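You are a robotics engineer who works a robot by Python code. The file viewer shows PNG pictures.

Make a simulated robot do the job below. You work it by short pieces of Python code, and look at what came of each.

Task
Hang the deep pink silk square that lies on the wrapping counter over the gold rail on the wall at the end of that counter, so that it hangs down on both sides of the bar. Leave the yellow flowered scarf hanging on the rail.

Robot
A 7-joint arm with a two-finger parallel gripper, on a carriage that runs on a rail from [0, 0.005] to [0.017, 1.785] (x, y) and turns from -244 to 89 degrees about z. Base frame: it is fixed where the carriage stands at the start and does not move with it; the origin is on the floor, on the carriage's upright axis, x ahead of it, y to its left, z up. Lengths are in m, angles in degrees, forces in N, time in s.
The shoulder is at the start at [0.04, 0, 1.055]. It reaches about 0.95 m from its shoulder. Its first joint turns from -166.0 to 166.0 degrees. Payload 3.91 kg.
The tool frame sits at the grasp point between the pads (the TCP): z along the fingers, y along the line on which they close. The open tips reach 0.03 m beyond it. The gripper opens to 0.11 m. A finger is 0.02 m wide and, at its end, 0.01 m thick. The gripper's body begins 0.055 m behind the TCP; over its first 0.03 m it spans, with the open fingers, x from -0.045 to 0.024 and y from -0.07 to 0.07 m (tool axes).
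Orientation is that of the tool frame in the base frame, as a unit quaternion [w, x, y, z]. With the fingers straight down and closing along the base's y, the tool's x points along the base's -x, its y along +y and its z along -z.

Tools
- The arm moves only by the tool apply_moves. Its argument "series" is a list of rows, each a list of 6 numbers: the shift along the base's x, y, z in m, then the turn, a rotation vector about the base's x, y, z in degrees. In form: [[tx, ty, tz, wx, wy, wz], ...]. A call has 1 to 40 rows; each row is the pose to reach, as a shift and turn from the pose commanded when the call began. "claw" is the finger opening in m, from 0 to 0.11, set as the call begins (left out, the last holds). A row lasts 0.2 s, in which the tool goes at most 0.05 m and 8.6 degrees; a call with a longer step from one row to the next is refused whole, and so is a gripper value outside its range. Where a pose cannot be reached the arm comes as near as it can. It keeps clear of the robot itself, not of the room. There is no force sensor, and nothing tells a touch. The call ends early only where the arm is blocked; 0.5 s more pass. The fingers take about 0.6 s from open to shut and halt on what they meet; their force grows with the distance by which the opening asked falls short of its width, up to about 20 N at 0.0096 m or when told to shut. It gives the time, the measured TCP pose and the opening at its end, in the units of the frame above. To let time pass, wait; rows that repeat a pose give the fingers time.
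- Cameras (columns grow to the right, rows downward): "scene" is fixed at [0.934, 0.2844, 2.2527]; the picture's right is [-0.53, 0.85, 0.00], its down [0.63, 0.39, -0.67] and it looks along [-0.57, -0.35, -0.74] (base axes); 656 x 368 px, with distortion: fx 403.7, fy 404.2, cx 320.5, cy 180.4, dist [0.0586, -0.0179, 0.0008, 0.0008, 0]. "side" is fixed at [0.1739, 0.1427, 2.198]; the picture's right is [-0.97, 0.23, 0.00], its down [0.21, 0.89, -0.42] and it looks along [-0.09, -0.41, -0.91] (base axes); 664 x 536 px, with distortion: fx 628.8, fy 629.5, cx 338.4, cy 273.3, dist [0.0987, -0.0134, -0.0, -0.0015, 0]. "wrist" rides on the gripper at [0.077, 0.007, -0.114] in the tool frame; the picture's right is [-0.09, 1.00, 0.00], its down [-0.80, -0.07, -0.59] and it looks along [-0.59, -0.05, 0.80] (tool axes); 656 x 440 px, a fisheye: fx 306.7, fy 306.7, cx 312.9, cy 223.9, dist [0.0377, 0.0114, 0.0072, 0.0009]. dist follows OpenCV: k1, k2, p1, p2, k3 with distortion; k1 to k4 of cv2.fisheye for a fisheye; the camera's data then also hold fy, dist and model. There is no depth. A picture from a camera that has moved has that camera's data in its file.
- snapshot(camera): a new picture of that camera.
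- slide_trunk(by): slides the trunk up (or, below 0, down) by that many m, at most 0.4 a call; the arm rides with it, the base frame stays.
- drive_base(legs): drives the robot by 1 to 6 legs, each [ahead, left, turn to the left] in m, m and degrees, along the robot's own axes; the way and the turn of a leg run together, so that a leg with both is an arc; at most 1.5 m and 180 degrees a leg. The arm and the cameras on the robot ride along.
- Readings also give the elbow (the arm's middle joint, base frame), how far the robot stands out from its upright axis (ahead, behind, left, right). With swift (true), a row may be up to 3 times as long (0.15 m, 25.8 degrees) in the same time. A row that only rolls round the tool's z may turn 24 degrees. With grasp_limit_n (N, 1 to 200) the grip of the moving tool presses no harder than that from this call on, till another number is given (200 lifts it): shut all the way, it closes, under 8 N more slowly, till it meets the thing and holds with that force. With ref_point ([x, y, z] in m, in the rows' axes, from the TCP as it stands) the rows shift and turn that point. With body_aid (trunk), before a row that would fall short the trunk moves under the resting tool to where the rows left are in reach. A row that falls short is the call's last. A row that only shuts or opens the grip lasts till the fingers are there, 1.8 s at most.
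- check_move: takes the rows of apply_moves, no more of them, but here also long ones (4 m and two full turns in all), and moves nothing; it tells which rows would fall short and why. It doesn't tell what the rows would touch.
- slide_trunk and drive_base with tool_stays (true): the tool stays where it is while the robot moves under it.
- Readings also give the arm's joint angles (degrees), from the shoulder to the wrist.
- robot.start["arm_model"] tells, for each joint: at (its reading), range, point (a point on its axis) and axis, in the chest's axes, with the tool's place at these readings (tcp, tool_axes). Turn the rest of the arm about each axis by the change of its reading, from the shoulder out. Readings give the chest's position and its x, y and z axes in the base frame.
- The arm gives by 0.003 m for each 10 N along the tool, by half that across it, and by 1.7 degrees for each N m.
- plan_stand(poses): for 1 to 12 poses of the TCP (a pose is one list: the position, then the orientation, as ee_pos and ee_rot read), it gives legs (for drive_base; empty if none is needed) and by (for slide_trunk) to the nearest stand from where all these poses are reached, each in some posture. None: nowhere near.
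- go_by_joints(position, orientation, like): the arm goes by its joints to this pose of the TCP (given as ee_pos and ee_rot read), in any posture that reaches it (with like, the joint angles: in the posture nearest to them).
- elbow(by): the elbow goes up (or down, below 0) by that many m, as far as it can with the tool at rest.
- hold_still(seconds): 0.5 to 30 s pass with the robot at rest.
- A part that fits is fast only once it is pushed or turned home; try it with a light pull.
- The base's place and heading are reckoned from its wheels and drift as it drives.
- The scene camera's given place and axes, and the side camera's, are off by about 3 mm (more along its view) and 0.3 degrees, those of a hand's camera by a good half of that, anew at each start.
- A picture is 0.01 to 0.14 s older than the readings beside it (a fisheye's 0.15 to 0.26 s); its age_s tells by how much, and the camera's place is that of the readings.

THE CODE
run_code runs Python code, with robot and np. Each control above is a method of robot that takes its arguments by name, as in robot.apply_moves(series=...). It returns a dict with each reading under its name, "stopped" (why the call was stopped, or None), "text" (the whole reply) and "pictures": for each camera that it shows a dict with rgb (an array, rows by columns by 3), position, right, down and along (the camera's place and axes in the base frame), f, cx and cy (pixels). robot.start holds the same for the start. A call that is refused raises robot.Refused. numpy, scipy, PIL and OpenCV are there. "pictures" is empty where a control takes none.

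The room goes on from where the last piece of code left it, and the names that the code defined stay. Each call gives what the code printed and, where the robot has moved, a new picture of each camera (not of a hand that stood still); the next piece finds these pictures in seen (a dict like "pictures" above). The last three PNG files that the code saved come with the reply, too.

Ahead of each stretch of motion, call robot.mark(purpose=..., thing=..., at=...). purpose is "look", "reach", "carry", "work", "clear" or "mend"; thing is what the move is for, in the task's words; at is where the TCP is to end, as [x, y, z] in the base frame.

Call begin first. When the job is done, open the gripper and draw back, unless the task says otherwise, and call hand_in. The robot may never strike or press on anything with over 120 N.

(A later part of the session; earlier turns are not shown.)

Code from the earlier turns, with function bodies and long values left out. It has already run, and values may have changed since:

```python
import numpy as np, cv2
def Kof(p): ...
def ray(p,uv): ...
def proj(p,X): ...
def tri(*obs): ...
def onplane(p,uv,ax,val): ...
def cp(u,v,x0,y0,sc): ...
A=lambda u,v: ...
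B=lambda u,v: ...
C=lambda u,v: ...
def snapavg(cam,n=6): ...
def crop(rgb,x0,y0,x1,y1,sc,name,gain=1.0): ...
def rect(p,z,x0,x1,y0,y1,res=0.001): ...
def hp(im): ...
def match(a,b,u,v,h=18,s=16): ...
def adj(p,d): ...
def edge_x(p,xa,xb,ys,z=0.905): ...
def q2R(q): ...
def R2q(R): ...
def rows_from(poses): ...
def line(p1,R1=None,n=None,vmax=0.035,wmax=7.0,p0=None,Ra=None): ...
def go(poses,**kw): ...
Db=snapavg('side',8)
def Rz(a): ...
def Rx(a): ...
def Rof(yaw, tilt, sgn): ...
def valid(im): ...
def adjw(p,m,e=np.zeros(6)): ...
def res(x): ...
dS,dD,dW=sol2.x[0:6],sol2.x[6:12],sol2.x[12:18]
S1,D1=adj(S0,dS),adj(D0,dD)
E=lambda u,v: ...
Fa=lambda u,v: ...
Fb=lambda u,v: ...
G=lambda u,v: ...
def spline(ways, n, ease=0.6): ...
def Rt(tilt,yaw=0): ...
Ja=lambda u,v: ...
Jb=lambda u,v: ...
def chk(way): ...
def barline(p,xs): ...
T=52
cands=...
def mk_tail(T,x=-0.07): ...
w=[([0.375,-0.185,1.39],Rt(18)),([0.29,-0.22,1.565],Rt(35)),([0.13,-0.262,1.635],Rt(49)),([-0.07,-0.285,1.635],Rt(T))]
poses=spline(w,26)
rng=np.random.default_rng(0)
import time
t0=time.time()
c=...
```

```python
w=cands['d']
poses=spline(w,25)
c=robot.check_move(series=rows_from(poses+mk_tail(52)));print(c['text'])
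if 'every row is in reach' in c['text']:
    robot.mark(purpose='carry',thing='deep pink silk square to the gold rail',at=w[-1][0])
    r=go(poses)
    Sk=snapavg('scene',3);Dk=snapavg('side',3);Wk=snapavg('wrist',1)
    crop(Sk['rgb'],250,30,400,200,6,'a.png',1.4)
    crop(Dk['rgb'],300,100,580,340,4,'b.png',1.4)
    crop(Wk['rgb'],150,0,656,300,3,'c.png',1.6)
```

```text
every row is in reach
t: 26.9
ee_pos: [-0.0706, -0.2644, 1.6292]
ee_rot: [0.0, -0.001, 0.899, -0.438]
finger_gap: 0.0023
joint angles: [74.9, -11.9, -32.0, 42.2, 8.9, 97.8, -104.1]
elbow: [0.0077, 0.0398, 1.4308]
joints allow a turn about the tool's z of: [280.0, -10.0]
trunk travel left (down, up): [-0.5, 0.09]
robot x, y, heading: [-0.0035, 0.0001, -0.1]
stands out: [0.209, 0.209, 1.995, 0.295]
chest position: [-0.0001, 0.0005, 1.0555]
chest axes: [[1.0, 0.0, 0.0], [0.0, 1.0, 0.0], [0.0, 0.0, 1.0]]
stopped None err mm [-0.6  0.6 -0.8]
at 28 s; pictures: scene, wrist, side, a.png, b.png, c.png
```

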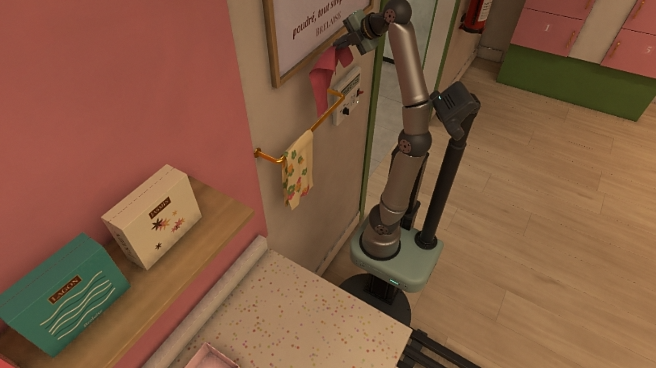

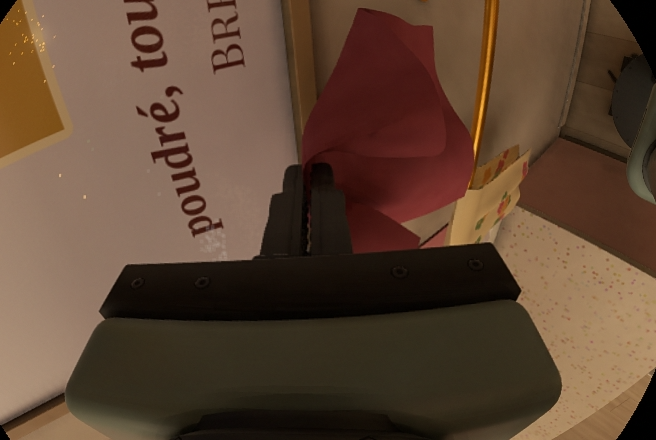

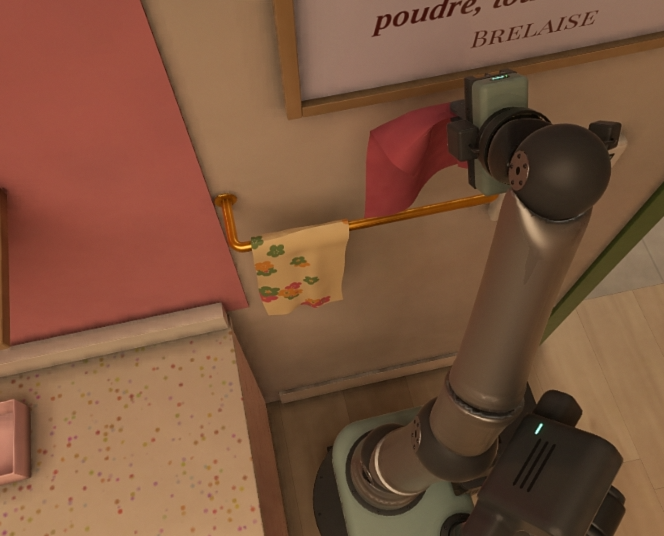

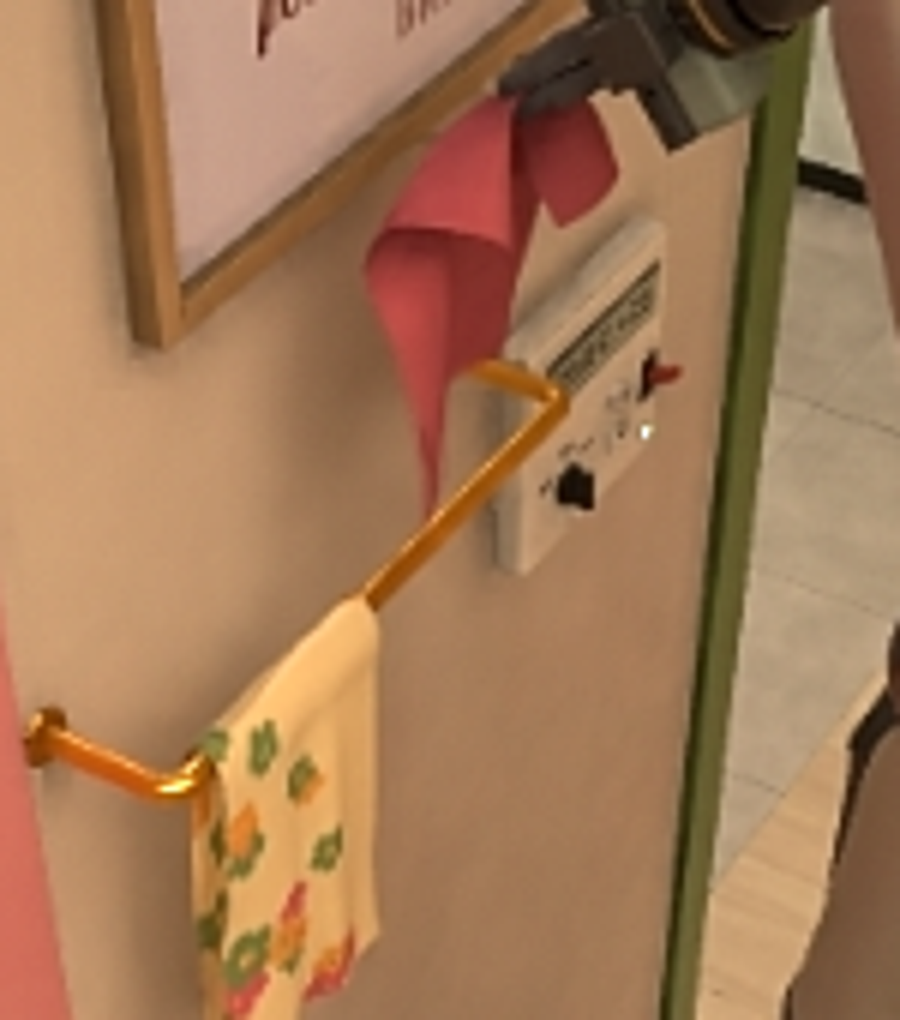

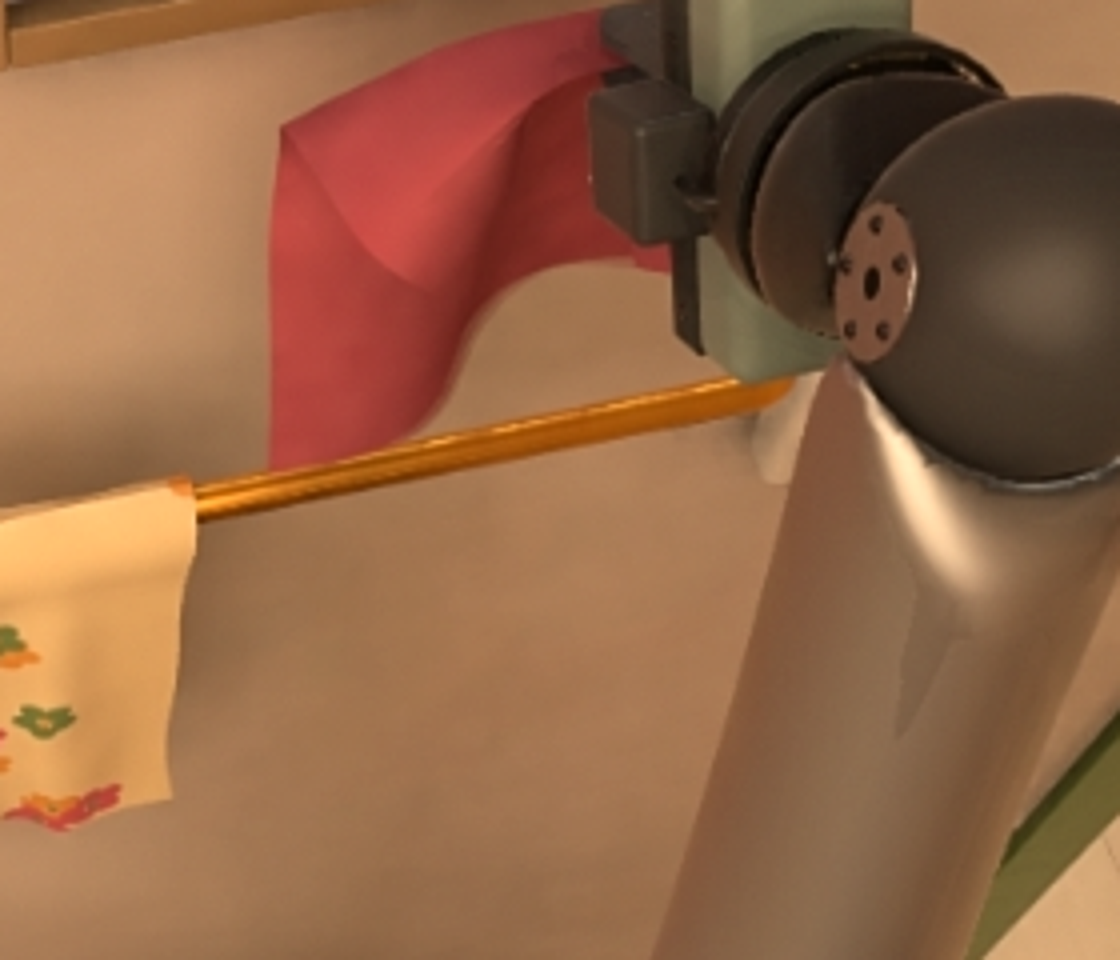

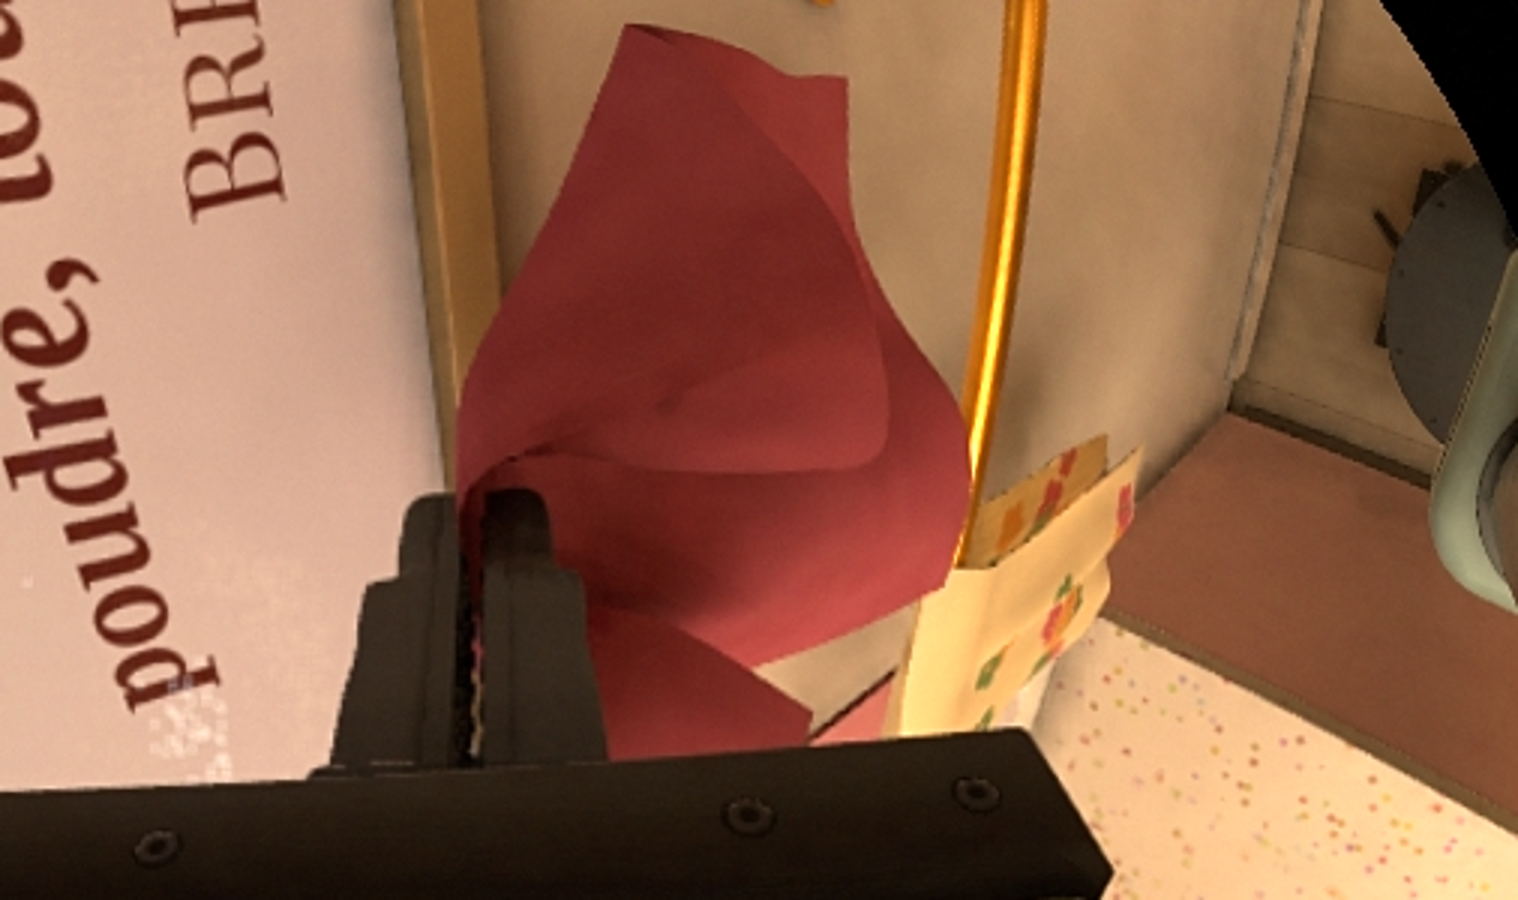

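```python
Sk=snapavg('scene',4);Dk=snapavg('side',4);Wk=snapavg('wrist',3)
Sk1,Dk1,Wk1=adj(Sk,dS),adj(Dk,dD),adjw(Wk,dW)
Ka=lambda u,v:cp(u,v,250,30,6);Kb=lambda u,v:cp(u,v,300,100,4);Kc=lambda u,v:cp(u,v,150,0,3)
print('bot +x',tri((Sk1,Ka(432,520)),(Dk1,Kb(270,470)),(Wk1,Kc(945,587))))
print('bot +x sd/w',tri((Dk1,Kb(270,470)),(Wk1,Kc(945,587))))
print('shoulder +x',tri((Sk1,Ka(366,262)),(Dk1,Kb(281,128))))
print('top +x',tri((Sk1,Ka(507,248)),(Dk1,Kb(440,290)),(Wk1,Kc(812,712))))
for z in (1.36,1.38,1.40,1.42,1.45): print(z,'-x corner',onplane(Wk1,Kc(847,77),2,z),'mid',onplane(Dk1,Kb(520,278),2,z),onplane(Dk1,Kb(440,400),2,z))
# bar: planes through each camera
def planeyz(p,uvs):
    o=p['position'];ds=np.array([ray(p,uv)[1] for uv in uvs]);return o[1:],np.mean(ds[:,1]/ds[:,2]),ds[:,1]/ds[:,2]
ow,tw,al=planeyz(Wk1,[Kc(1025,10),Kc(1012,200),Kc(995,340),Kc(983,420)]);print(al)
od=Dk1['position'][1:];td=0.5298
z=(od[0]-td*od[1]-ow[0]+tw*ow[1])/(tw-td);print('bar y,z',ow[0]+tw*(z-ow[1]),z)
for uv in (Kc(1000,10),Kc(410,50),Kc(425,200)): print(onplane(Wk1,uv,2,1.55))
print('scarf edge',onplane(Dk1,Kb(196,500),2,1.34),'bend',onplane(adj(Db,dD),B(1235,345),2,1.338))
crop(Wk['rgb'],150,0,656,300,3,'c.png',1.6)
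```

```text
bot +x (array([ 0.0271, -0.2833,  1.4046]), [0.006, 0.0032, 0.0034])
bot +x sd/w (array([ 0.0286, -0.2876,  1.4023]), [0.0003, 0.0003])
shoulder +x (array([ 0.0226, -0.3207,  1.5522]), [0.002, 0.002])
top +x (array([-0.014 , -0.2545,  1.5533]), [0.0064, 0.0048, 0.0055])
1.36 -x corner [-0.1454 -0.3737  1.36  ] mid [-0.0963 -0.3707  1.36  ] [-0.0505 -0.3247  1.36  ]
1.38 -x corner [-0.1455 -0.3613  1.38  ] mid [-0.0898 -0.3584  1.38  ] [-0.0451 -0.3136  1.38  ]
1.4 -x corner [-0.1456 -0.3489  1.4   ] mid [-0.0833 -0.3462  1.4   ] [-0.0397 -0.3024  1.4   ]
1.42 -x corner [-0.1457 -0.3365  1.42  ] mid [-0.0768 -0.3339  1.42  ] [-0.0343 -0.2912  1.42  ]
1.45 -x corner [-0.1458 -0.3179  1.45  ] mid [-0.0671 -0.3155  1.45  ] [-0.0262 -0.2745  1.45  ]
[0.4096 0.4073 0.4072 0.4069]
bar y,z -0.30818952134538424 1.3469534779036039
[-0.158  -0.2296  1.55  ]
[-0.1567 -0.3827  1.55  ]
[-0.1161 -0.3834  1.55  ]
scarf edge [ 0.0482 -0.3147  1.34  ] bend [-0.1788 -0.3144  1.338 ]
at 29 s; pictures: c.png
```

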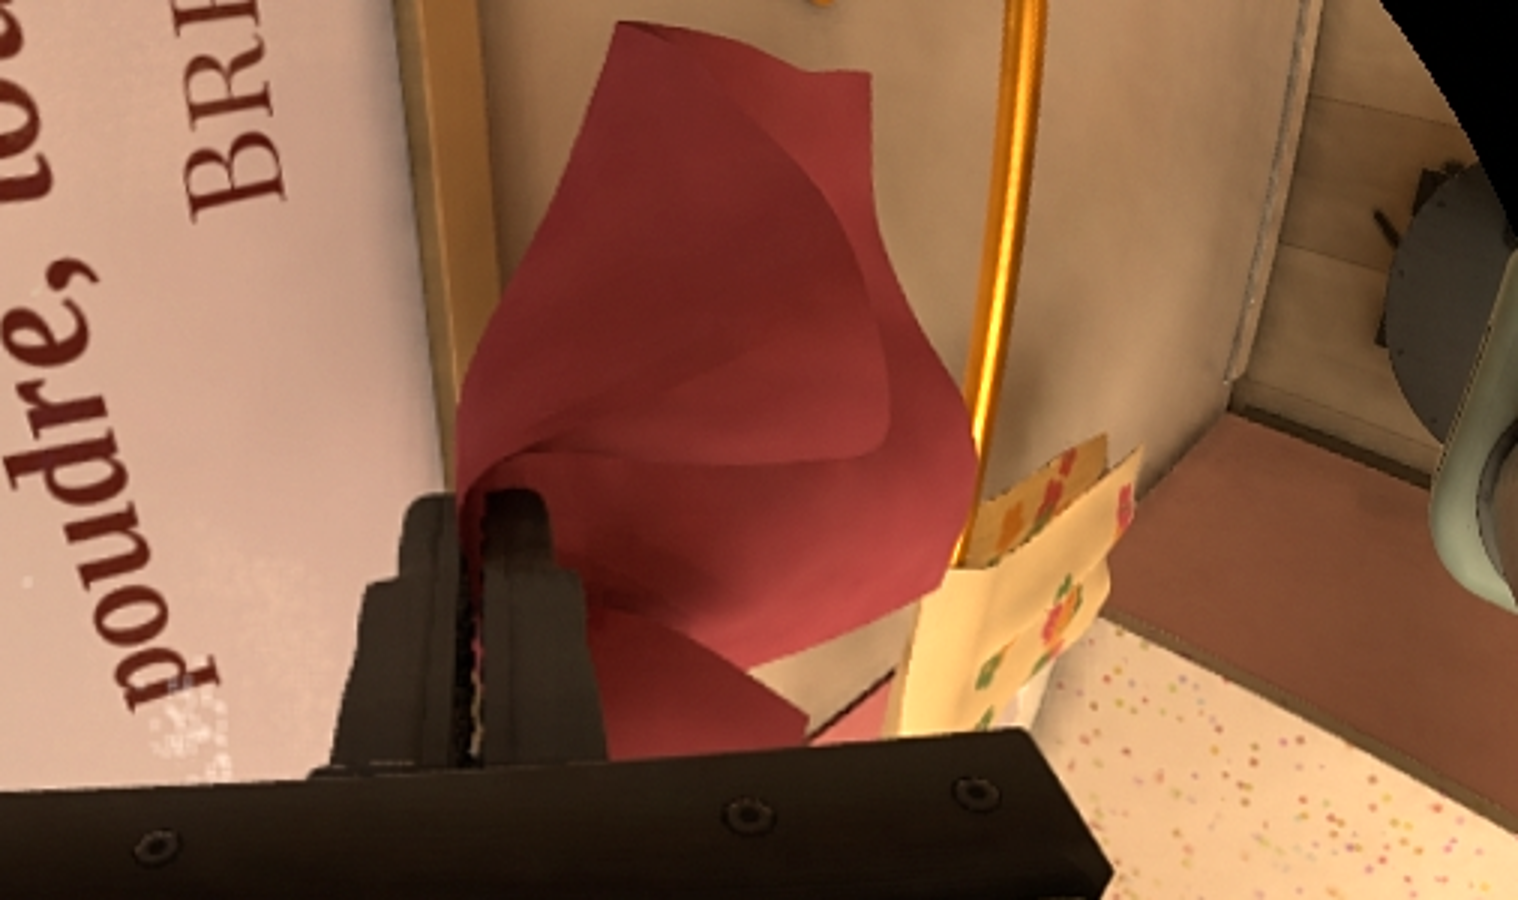

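```python
X=-0.074
w=[([-0.073,-0.305,1.625],Rt(T)),([X,-0.321,1.60],Rt(T)),([X,-0.321,1.56],Rt(T)),([X,-0.318,1.515],Rt(T))]
poses=spline(w,13)
def tipw(y,z,t): return (np.array([X,y+0.03*np.sin(np.radians(t)),z+0.03*np.cos(np.radians(t))]),Rt(t))
rest=[tipw(-0.33,1.465,T),tipw(-0.30,1.425,T),tipw(-0.255,1.39,T),tipw(-0.24,1.345,T),tipw(-0.255,1.305,T),tipw(-0.20,1.30,T),tipw(-0.17,1.33,T-5)]
c=robot.check_move(series=rows_from(poses+rest));print(c['text'])
if 'every row is in reach' in c['text']:
    robot.mark(purpose='carry',thing='deep pink silk square into the gap behind the gold rail',at=list(w[-1][0]))
    r=go(poses)
    Sl=snapavg('scene',3);Dl=snapavg('side',3);Wl=snapavg('wrist',1)
    crop(Sl['rgb'],250,50,400,220,6,'a.png',1.4)
    crop(Dl['rgb'],300,100,580,340,4,'b.png',1.4)
    crop(Wl['rgb'],150,0,656,300,3,'c.png',1.6)
```

```text
every row is in reach
t: 31.8
ee_pos: [-0.0746, -0.3166, 1.5145]
ee_rot: [0.0, -0.001, 0.898, -0.44]
finger_gap: 0.0023
joint angles: [92.4, -22.3, -16.2, 79.8, 10.3, 72.0, -109.0]
elbow: [0.0327, 0.1086, 1.42]
joints allow a turn about the tool's z of: [300.0, 0.0]
trunk travel left (down, up): [-0.5, 0.09]
robot x, y, heading: [-0.0035, 0.0002, -0.1]
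stands out: [0.209, 0.209, 1.995, 0.348]
chest position: [0.0005, 0.0004, 1.0546]
chest axes: [[1.0, 0.0, 0.0], [0.0, 1.0, -0.0001], [0.0, 0.0001, 1.0]]
stopped None err mm [-0.6  1.4 -0.5]
at 32 s; pictures: scene, wrist, side, a.png, b.png, c.png
```

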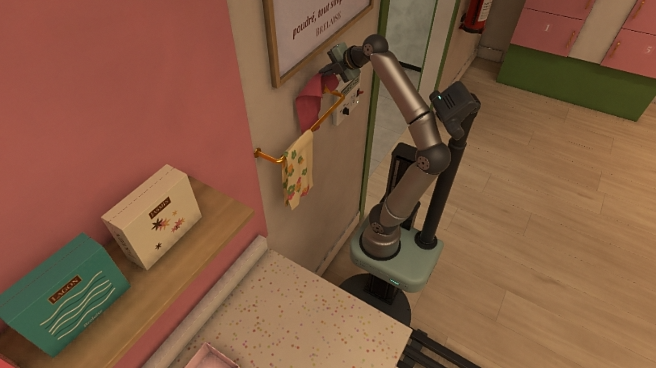

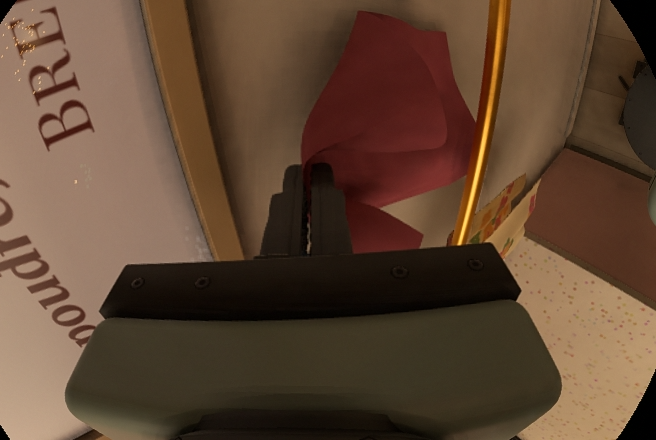

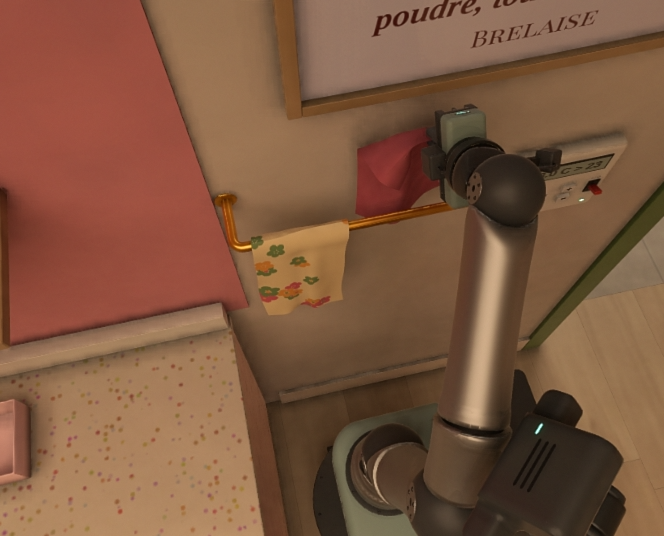

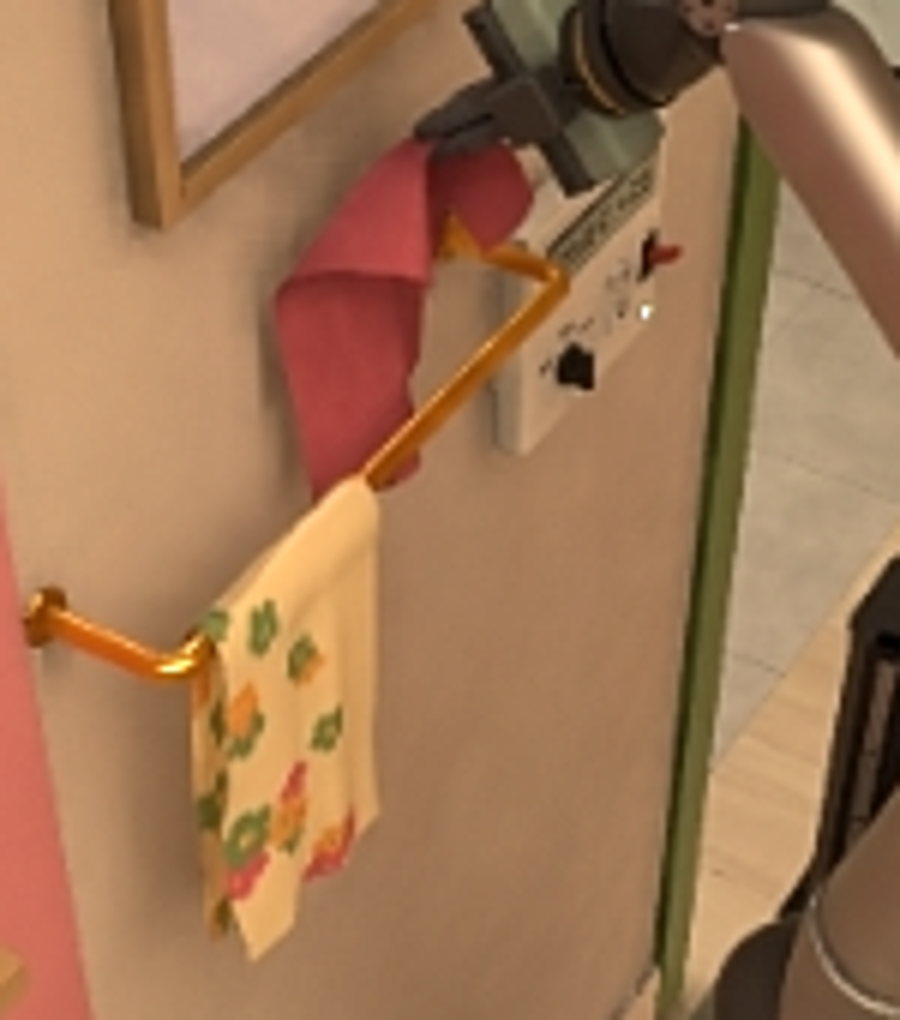

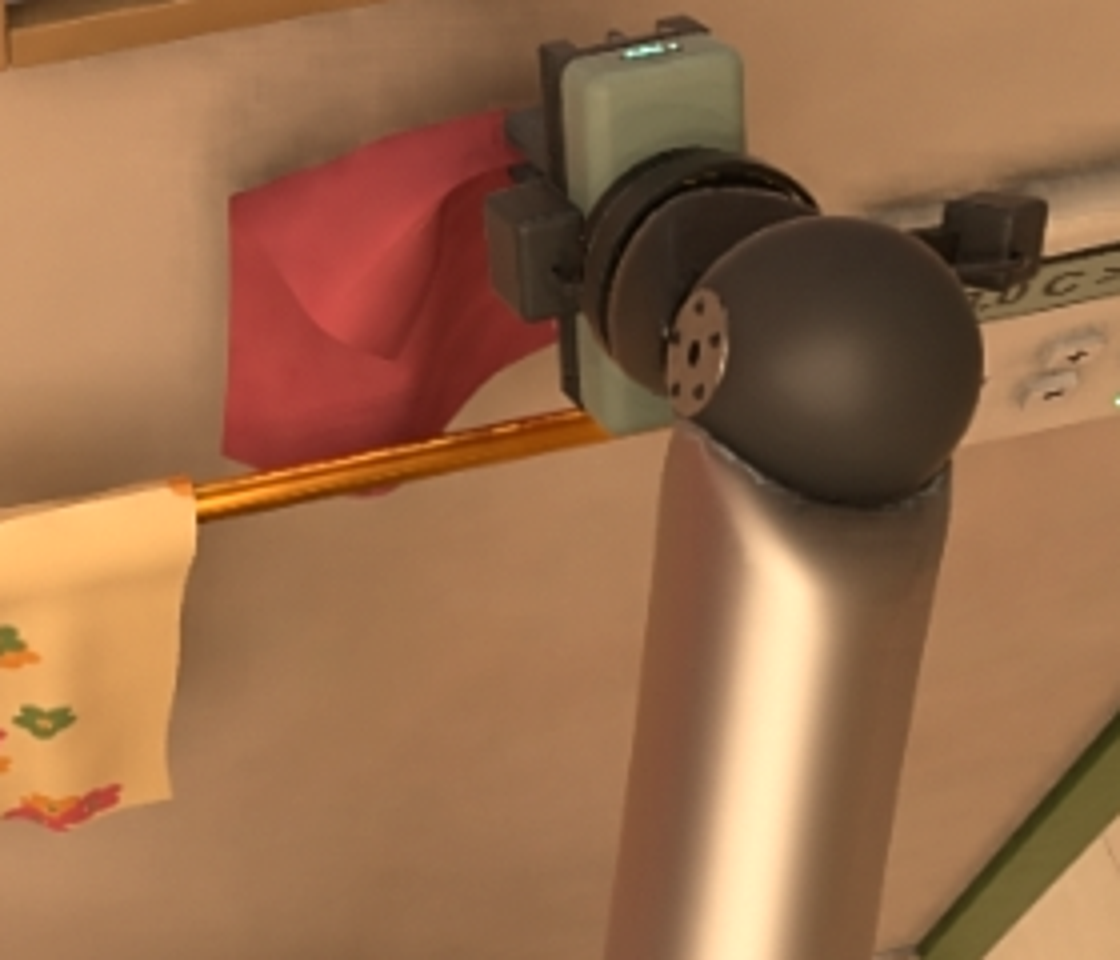

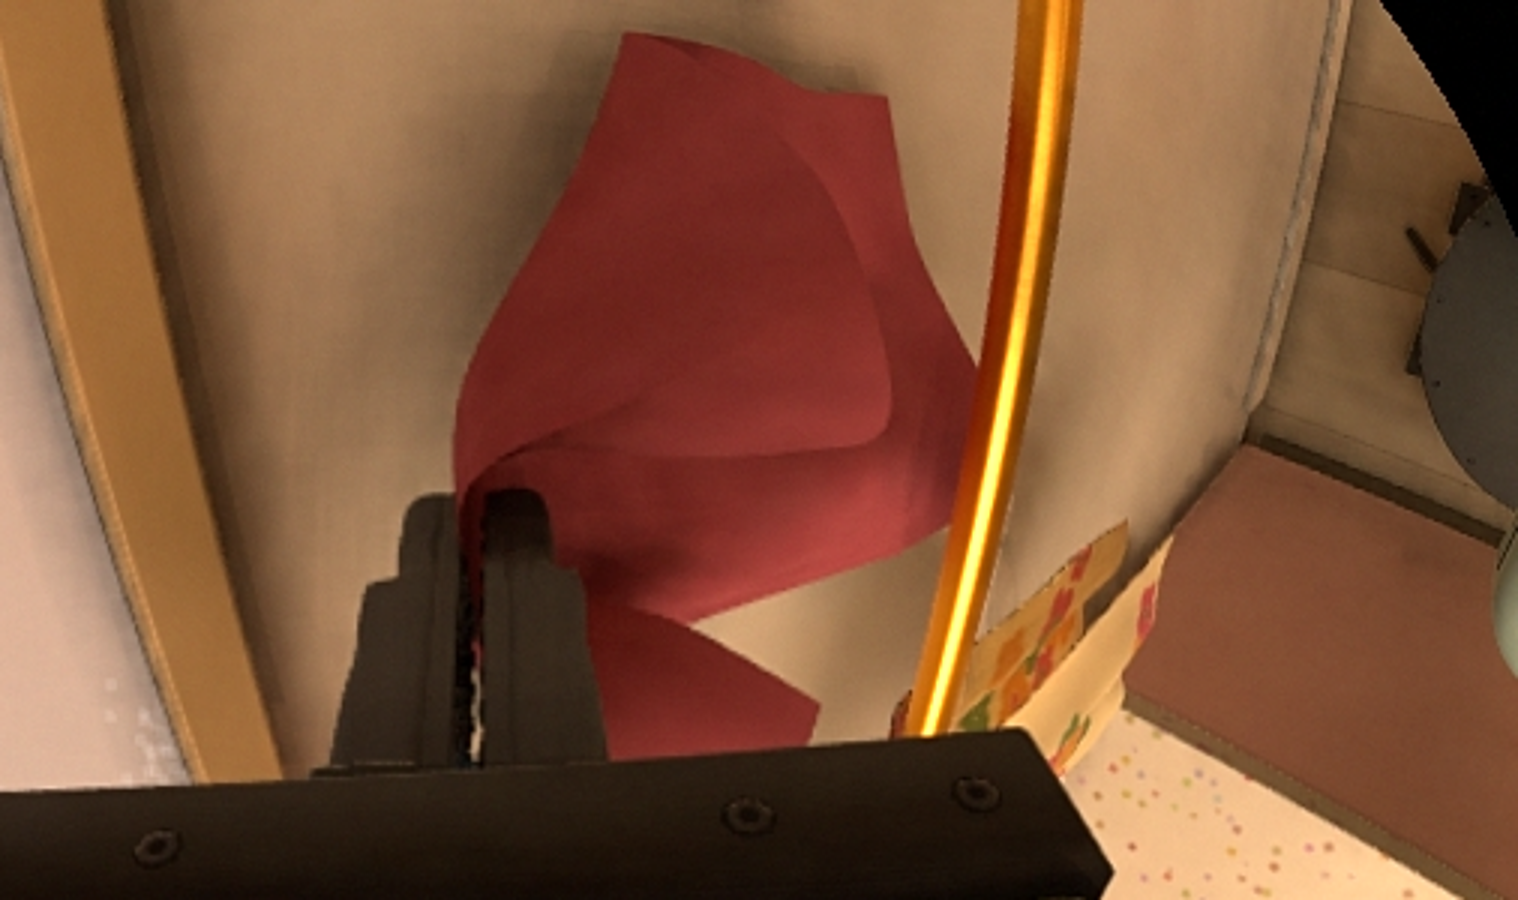

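```python
Wl1=adjw(Wl,dW)
o2,t2,al=planeyz(Wl1,[Kc(1048,10),Kc(1033,200),Kc(1003,400),Kc(962,600)]);print(al)
z=(o2[0]-t2*o2[1]-ow[0]+tw*ow[1])/(tw-t2);print('bar y,z',ow[0]+tw*(z-ow[1]),z)
w=[tipw(-0.333,1.455,T),tipw(-0.303,1.416,T),tipw(-0.264,1.388,T),tipw(-0.245,1.348,T),tipw(-0.257,1.305,T)]
poses=spline(w,16)
rest=[tipw(-0.22,1.305,T),tipw(-0.17,1.33,T-5)]
c=robot.check_move(series=rows_from(poses+rest));print(c['text'])
if 'every row is in reach' in c['text'] and abs(z-1.342)<0.012:
    robot.mark(purpose='carry',thing='deep pink silk square over the gold rail',at=list(w[-1][0]))
    r=go(poses)
    Sm=snapavg('scene',3);Dm=snapavg('side',3);Wm=snapavg('wrist',1)
    crop(Sm['rgb'],250,50,400,220,6,'a.png',1.4)
    crop(Dm['rgb'],300,100,580,340,4,'b.png',1.4)
    crop(Wm['rgb'],50,0,556,300,3,'c.png',1.6)
```

```text
[0.3856 0.3837 0.3859 0.3876]
bar y,z -0.3338618475009215 1.2839881994528188
every row is in reach
at 32 s; pictures: scene, wrist, side
```

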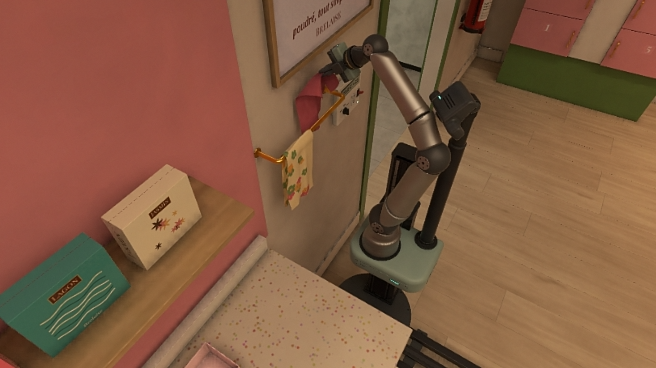

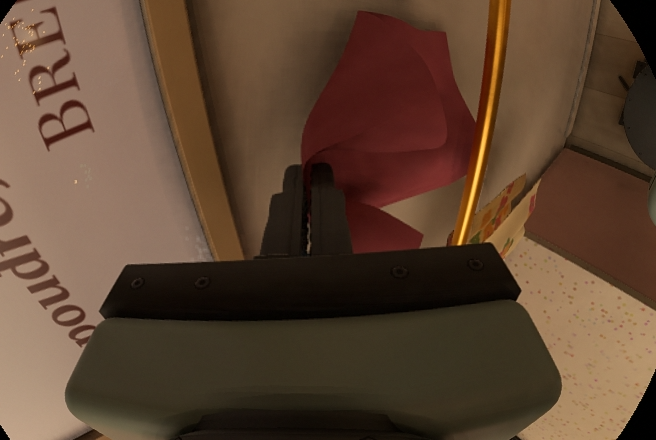

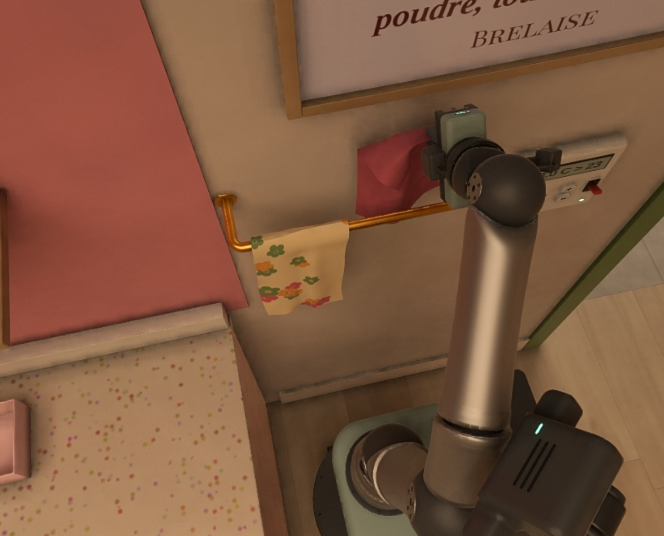

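```python
z=(od[0]-td*od[1]-o2[0]+t2*o2[1])/(t2-td);print('bar y,z (wrist+side)',o2[0]+t2*(z-o2[1]),z)
print('scarf corner',tri((Wk1,Kc(957,568)),(S1,A(528,288)),(Dk1,Kb(196,505))))
if abs(z-1.342)<0.015:
    robot.mark(purpose='carry',thing='deep pink silk square over the gold rail',at=list(w[-1][0]))
    r=go(poses)
    Sm=snapavg('scene',3);Dm=snapavg('side',3);Wm=snapavg('wrist',1)
    crop(Sm['rgb'],250,50,400,220,6,'a.png',1.4)
    crop(Dm['rgb'],300,100,580,340,4,'b.png',1.4)
    crop(Wm['rgb'],50,0,556,300,3,'c.png',1.6)
```

```text
bar y,z (wrist+side) -0.3132883157498323 1.337329479405212
scarf corner (array([ 0.0505, -0.3065,  1.3453]), [0.0015, 0.0041, 0.003])
t: 35.8
ee_pos: [-0.0745, -0.2336, 1.3235]
ee_rot: [-0.001, -0.001, 0.899, -0.439]
finger_gap: 0.0023
joint angles: [97.0, -46.0, -17.0, 123.8, 8.8, 52.6, -116.9]
elbow: [0.0585, 0.2487, 1.34]
joints allow a turn about the tool's z of: [330.0, 0.0]
trunk travel left (down, up): [-0.5, 0.09]
robot x, y, heading: [-0.0035, 0.0001, -0.1]
stands out: [0.209, 0.209, 1.995, 0.264]
chest position: [0.0004, 0.0003, 1.055]
chest axes: [[1.0, 0.0, 0.0001], [0.0, 1.0, -0.0001], [-0.0001, 0.0001, 1.0]]
stopped None err mm [-0.5    -0.2403  0.0302]
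at 36 s; pictures: scene, wrist, side, a.png, b.png, c.png
```

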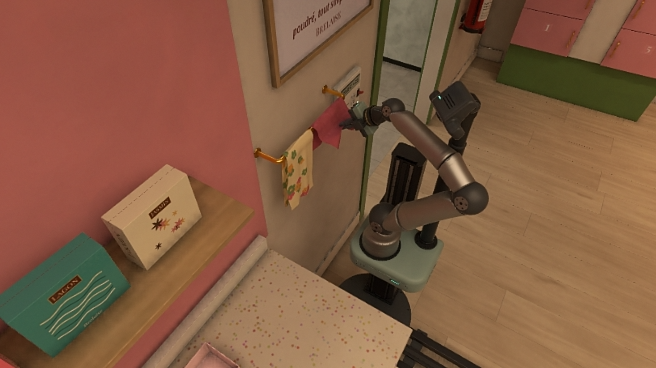

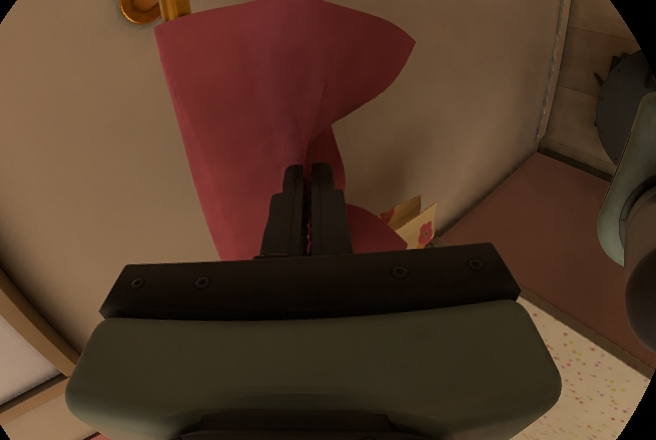

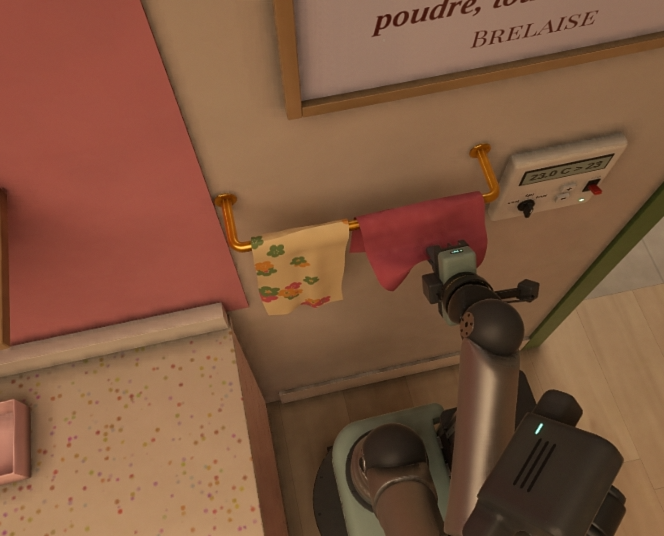

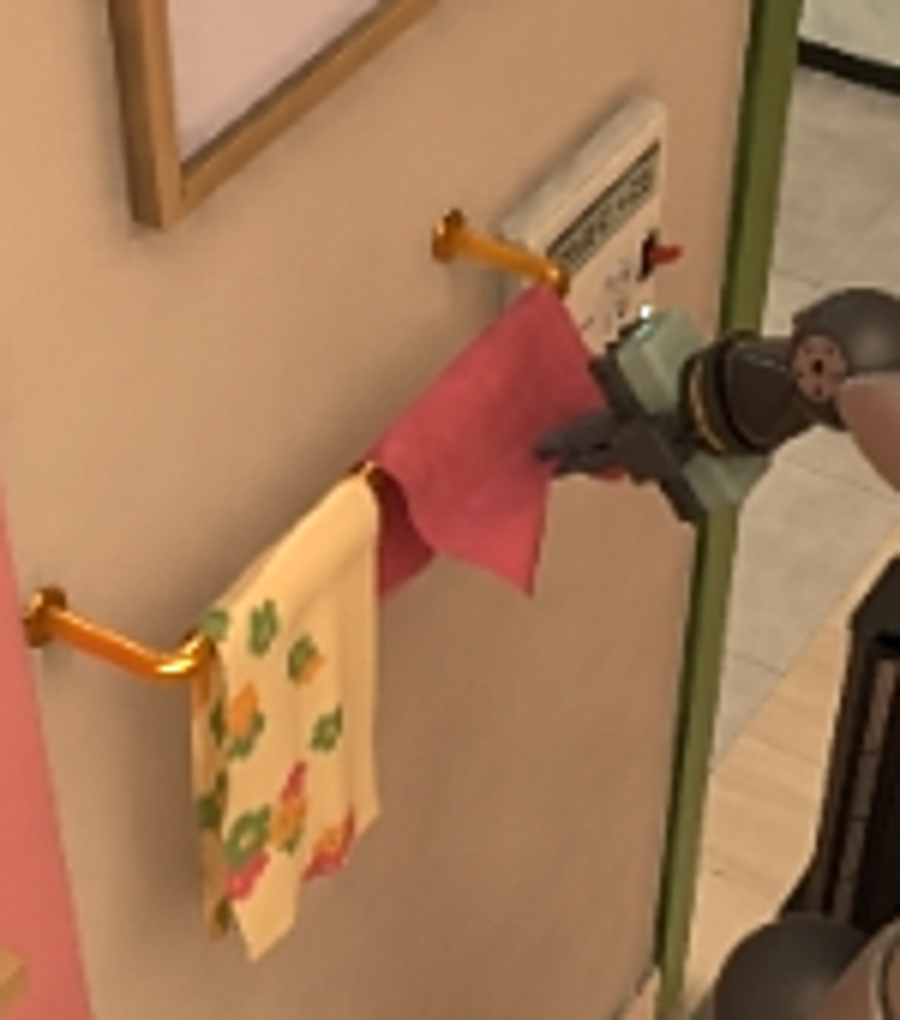

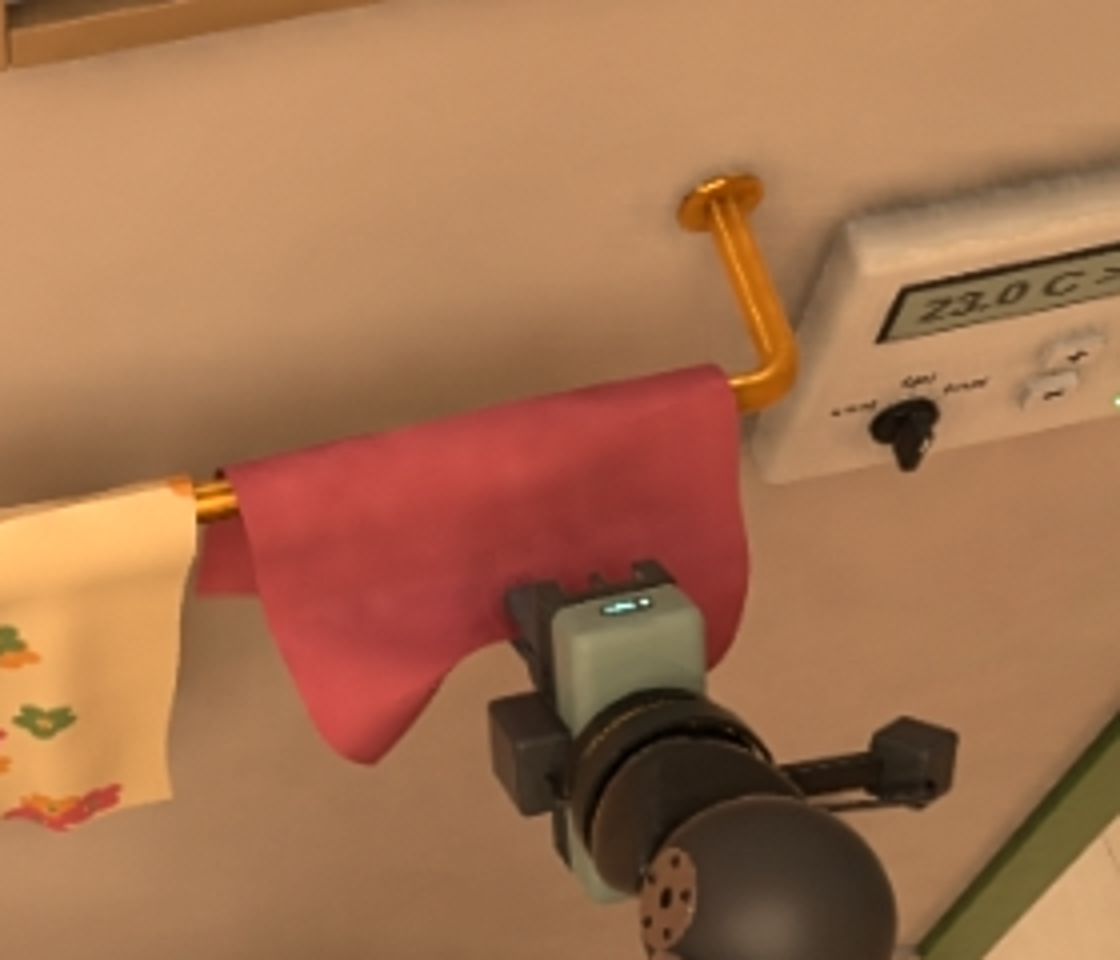

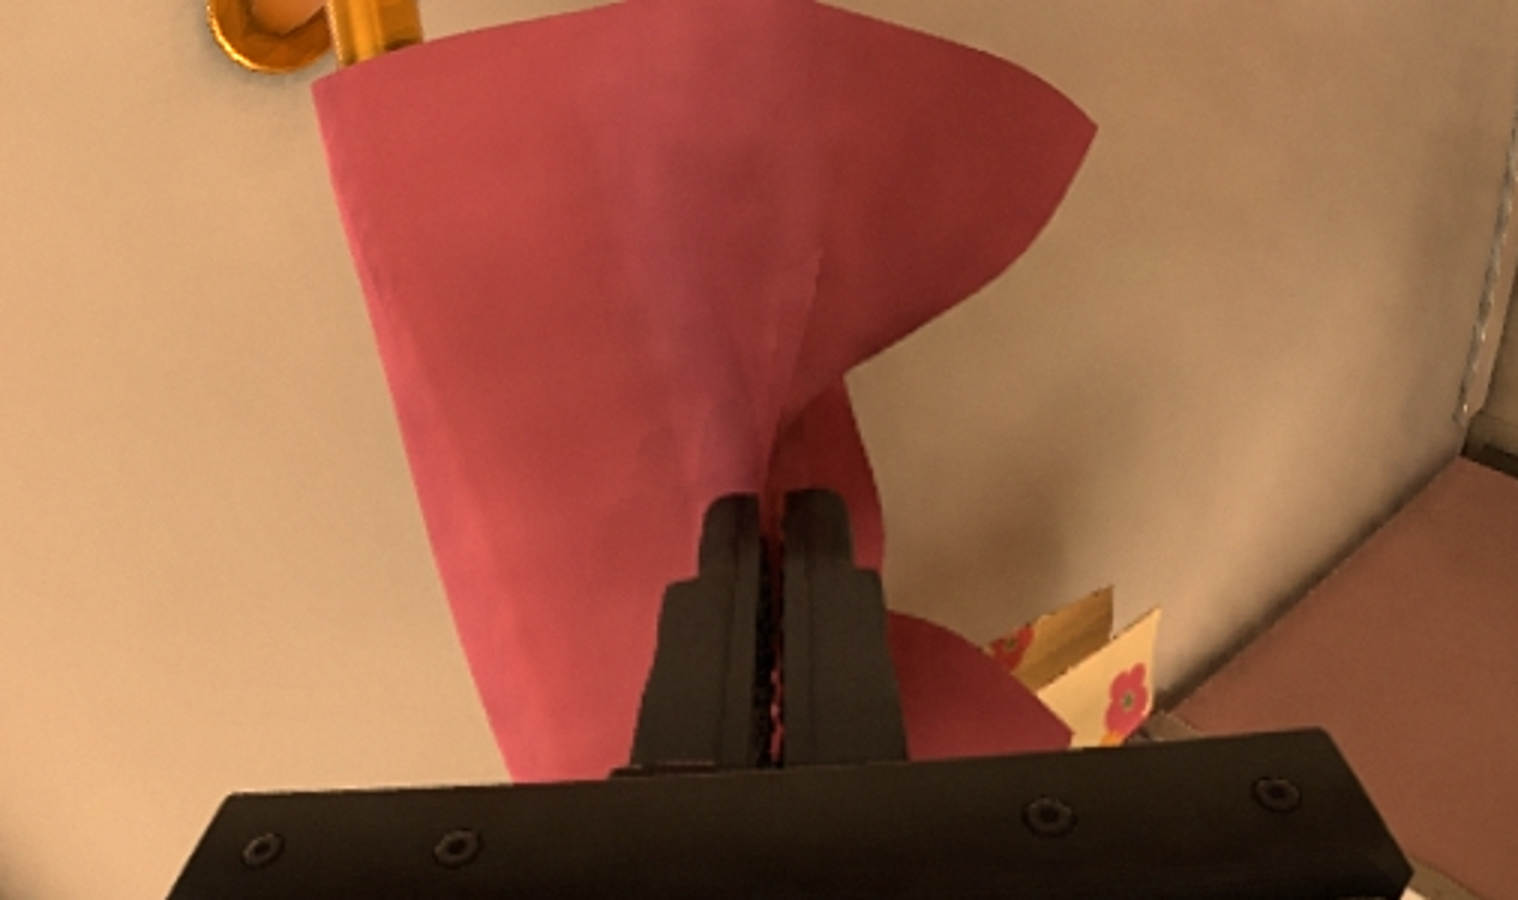

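```python
Sm1,Dm1,Wm1=adj(Sm,dS),adj(Dm,dD),adjw(Wm,dW)
Ma=lambda u,v:cp(u,v,250,50,6);Mc=lambda u,v:cp(u,v,50,0,3)
for y in (-0.315,-0.325,-0.335,-0.345):
    print(y,'side',onplane(Dm1,Kb(230,597),1,y),'scene',onplane(Sm1,Ma(400,585),1,y),'wrist',onplane(Wm1,Mc(885,540),1,y),onplane(Wm1,Mc(848,380),1,y))
print('front corner +x',tri((Sm1,Ma(531,597)),(Wm1,Mc(1073,735))))
print('on bar',onplane(Dm1,Kb(228,475),2,1.347),onplane(Dm1,Kb(722,372),2,1.347))
for w in ([tipw(-0.235,1.302,T),tipw(-0.20,1.315,T),tipw(-0.165,1.35,T-4)],[tipw(-0.235,1.305,T),tipw(-0.19,1.33,T-3),tipw(-0.15,1.39,T-8)]):
    chk(spline(w,10))
```

```text
-0.315 side [ 0.0319 -0.315   1.2487] scene [ 0.0043 -0.315   1.2288] wrist [-0.021  -0.315   1.2269] [-0.0732 -0.315   1.2377]
-0.325 side [ 0.0288 -0.325   1.228 ] scene [-0.0111 -0.325   1.2118] wrist [-0.0137 -0.325   1.2179] [-0.0688 -0.325   1.2293]
-0.335 side [ 0.0256 -0.335   1.2073] scene [-0.0266 -0.335   1.1947] wrist [-0.0063 -0.335   1.2089] [-0.0644 -0.335   1.2209]
-0.345 side [ 0.0225 -0.345   1.1865] scene [-0.0421 -0.345   1.1777] wrist [ 0.001  -0.345   1.1998] [-0.06   -0.345   1.2125]
front corner +x (array([-0.0106, -0.2296,  1.2472]), [0.0009, 0.0009])
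on bar [ 0.0347 -0.3188  1.347 ] [-0.1645 -0.3183  1.347 ]
would fall short: row 10 (row 10: the arm would meet the robot's body; short by 0.009 m and 1.0 degrees; the last pose is in reach with the trunk moved by 0.05 m; with body_aid the robot looks for a place from which the rows are in reach)
would fall short: row 7, 8, 9, 10 (row 7: the arm would meet the robot's body; short by 0.016 m and 1.0 degrees; no clear posture reaches the last pose from here; it does with the tool turned by [0.0, 11.0, -10.0] degrees about the base axes; with body_aid the robot looks for a place from which the rows are in reach)
at 37 s; pictures: scene, wrist, side
```

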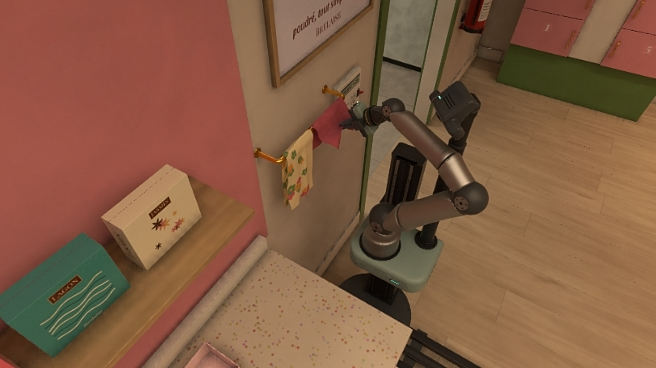

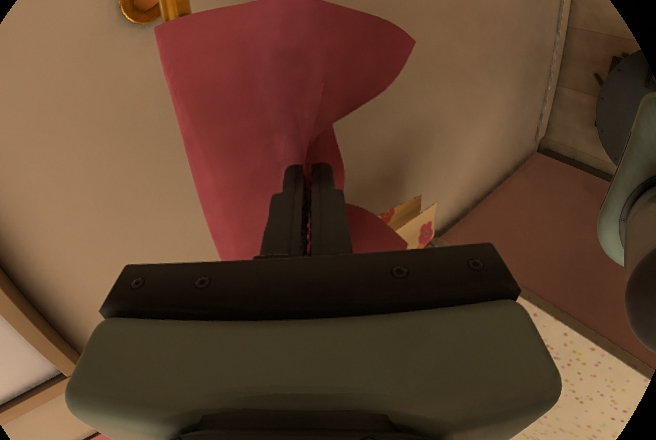

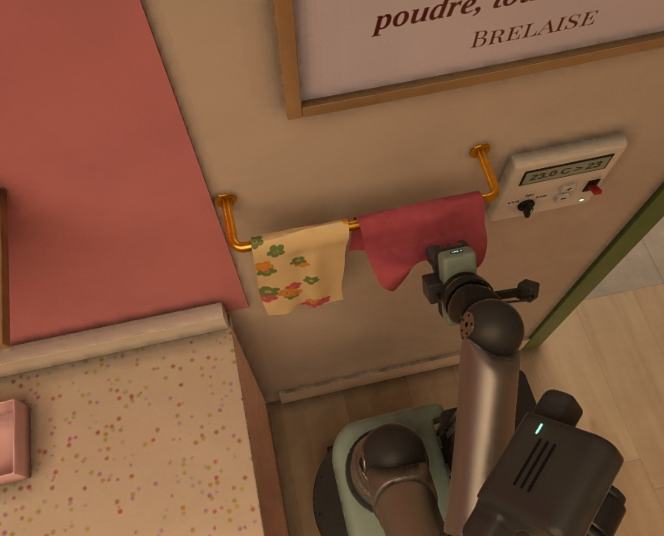

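```python
opts={
'1':[([-0.074,-0.21,1.322],Rt(T)),([-0.06,-0.175,1.335],Rt(T-3)),([-0.02,-0.145,1.37],Rt(T-10))],
'2':[([-0.074,-0.21,1.322],Rt(T)),([-0.055,-0.175,1.335],Rt(T-4)),([0.0,-0.14,1.37],Rt(T-14))],
'3':[([-0.074,-0.21,1.322],Rt(T)),([-0.07,-0.18,1.33],Rt(T-6)),([-0.05,-0.15,1.35],Rt(T-18))],
}
for k,w in opts.items(): print(k);chk(spline(w,9))
```

```text
1
every row is in reach
2
every row is in reach
3
every row is in reach
at 37 s; pictures: scene, wrist, side
```

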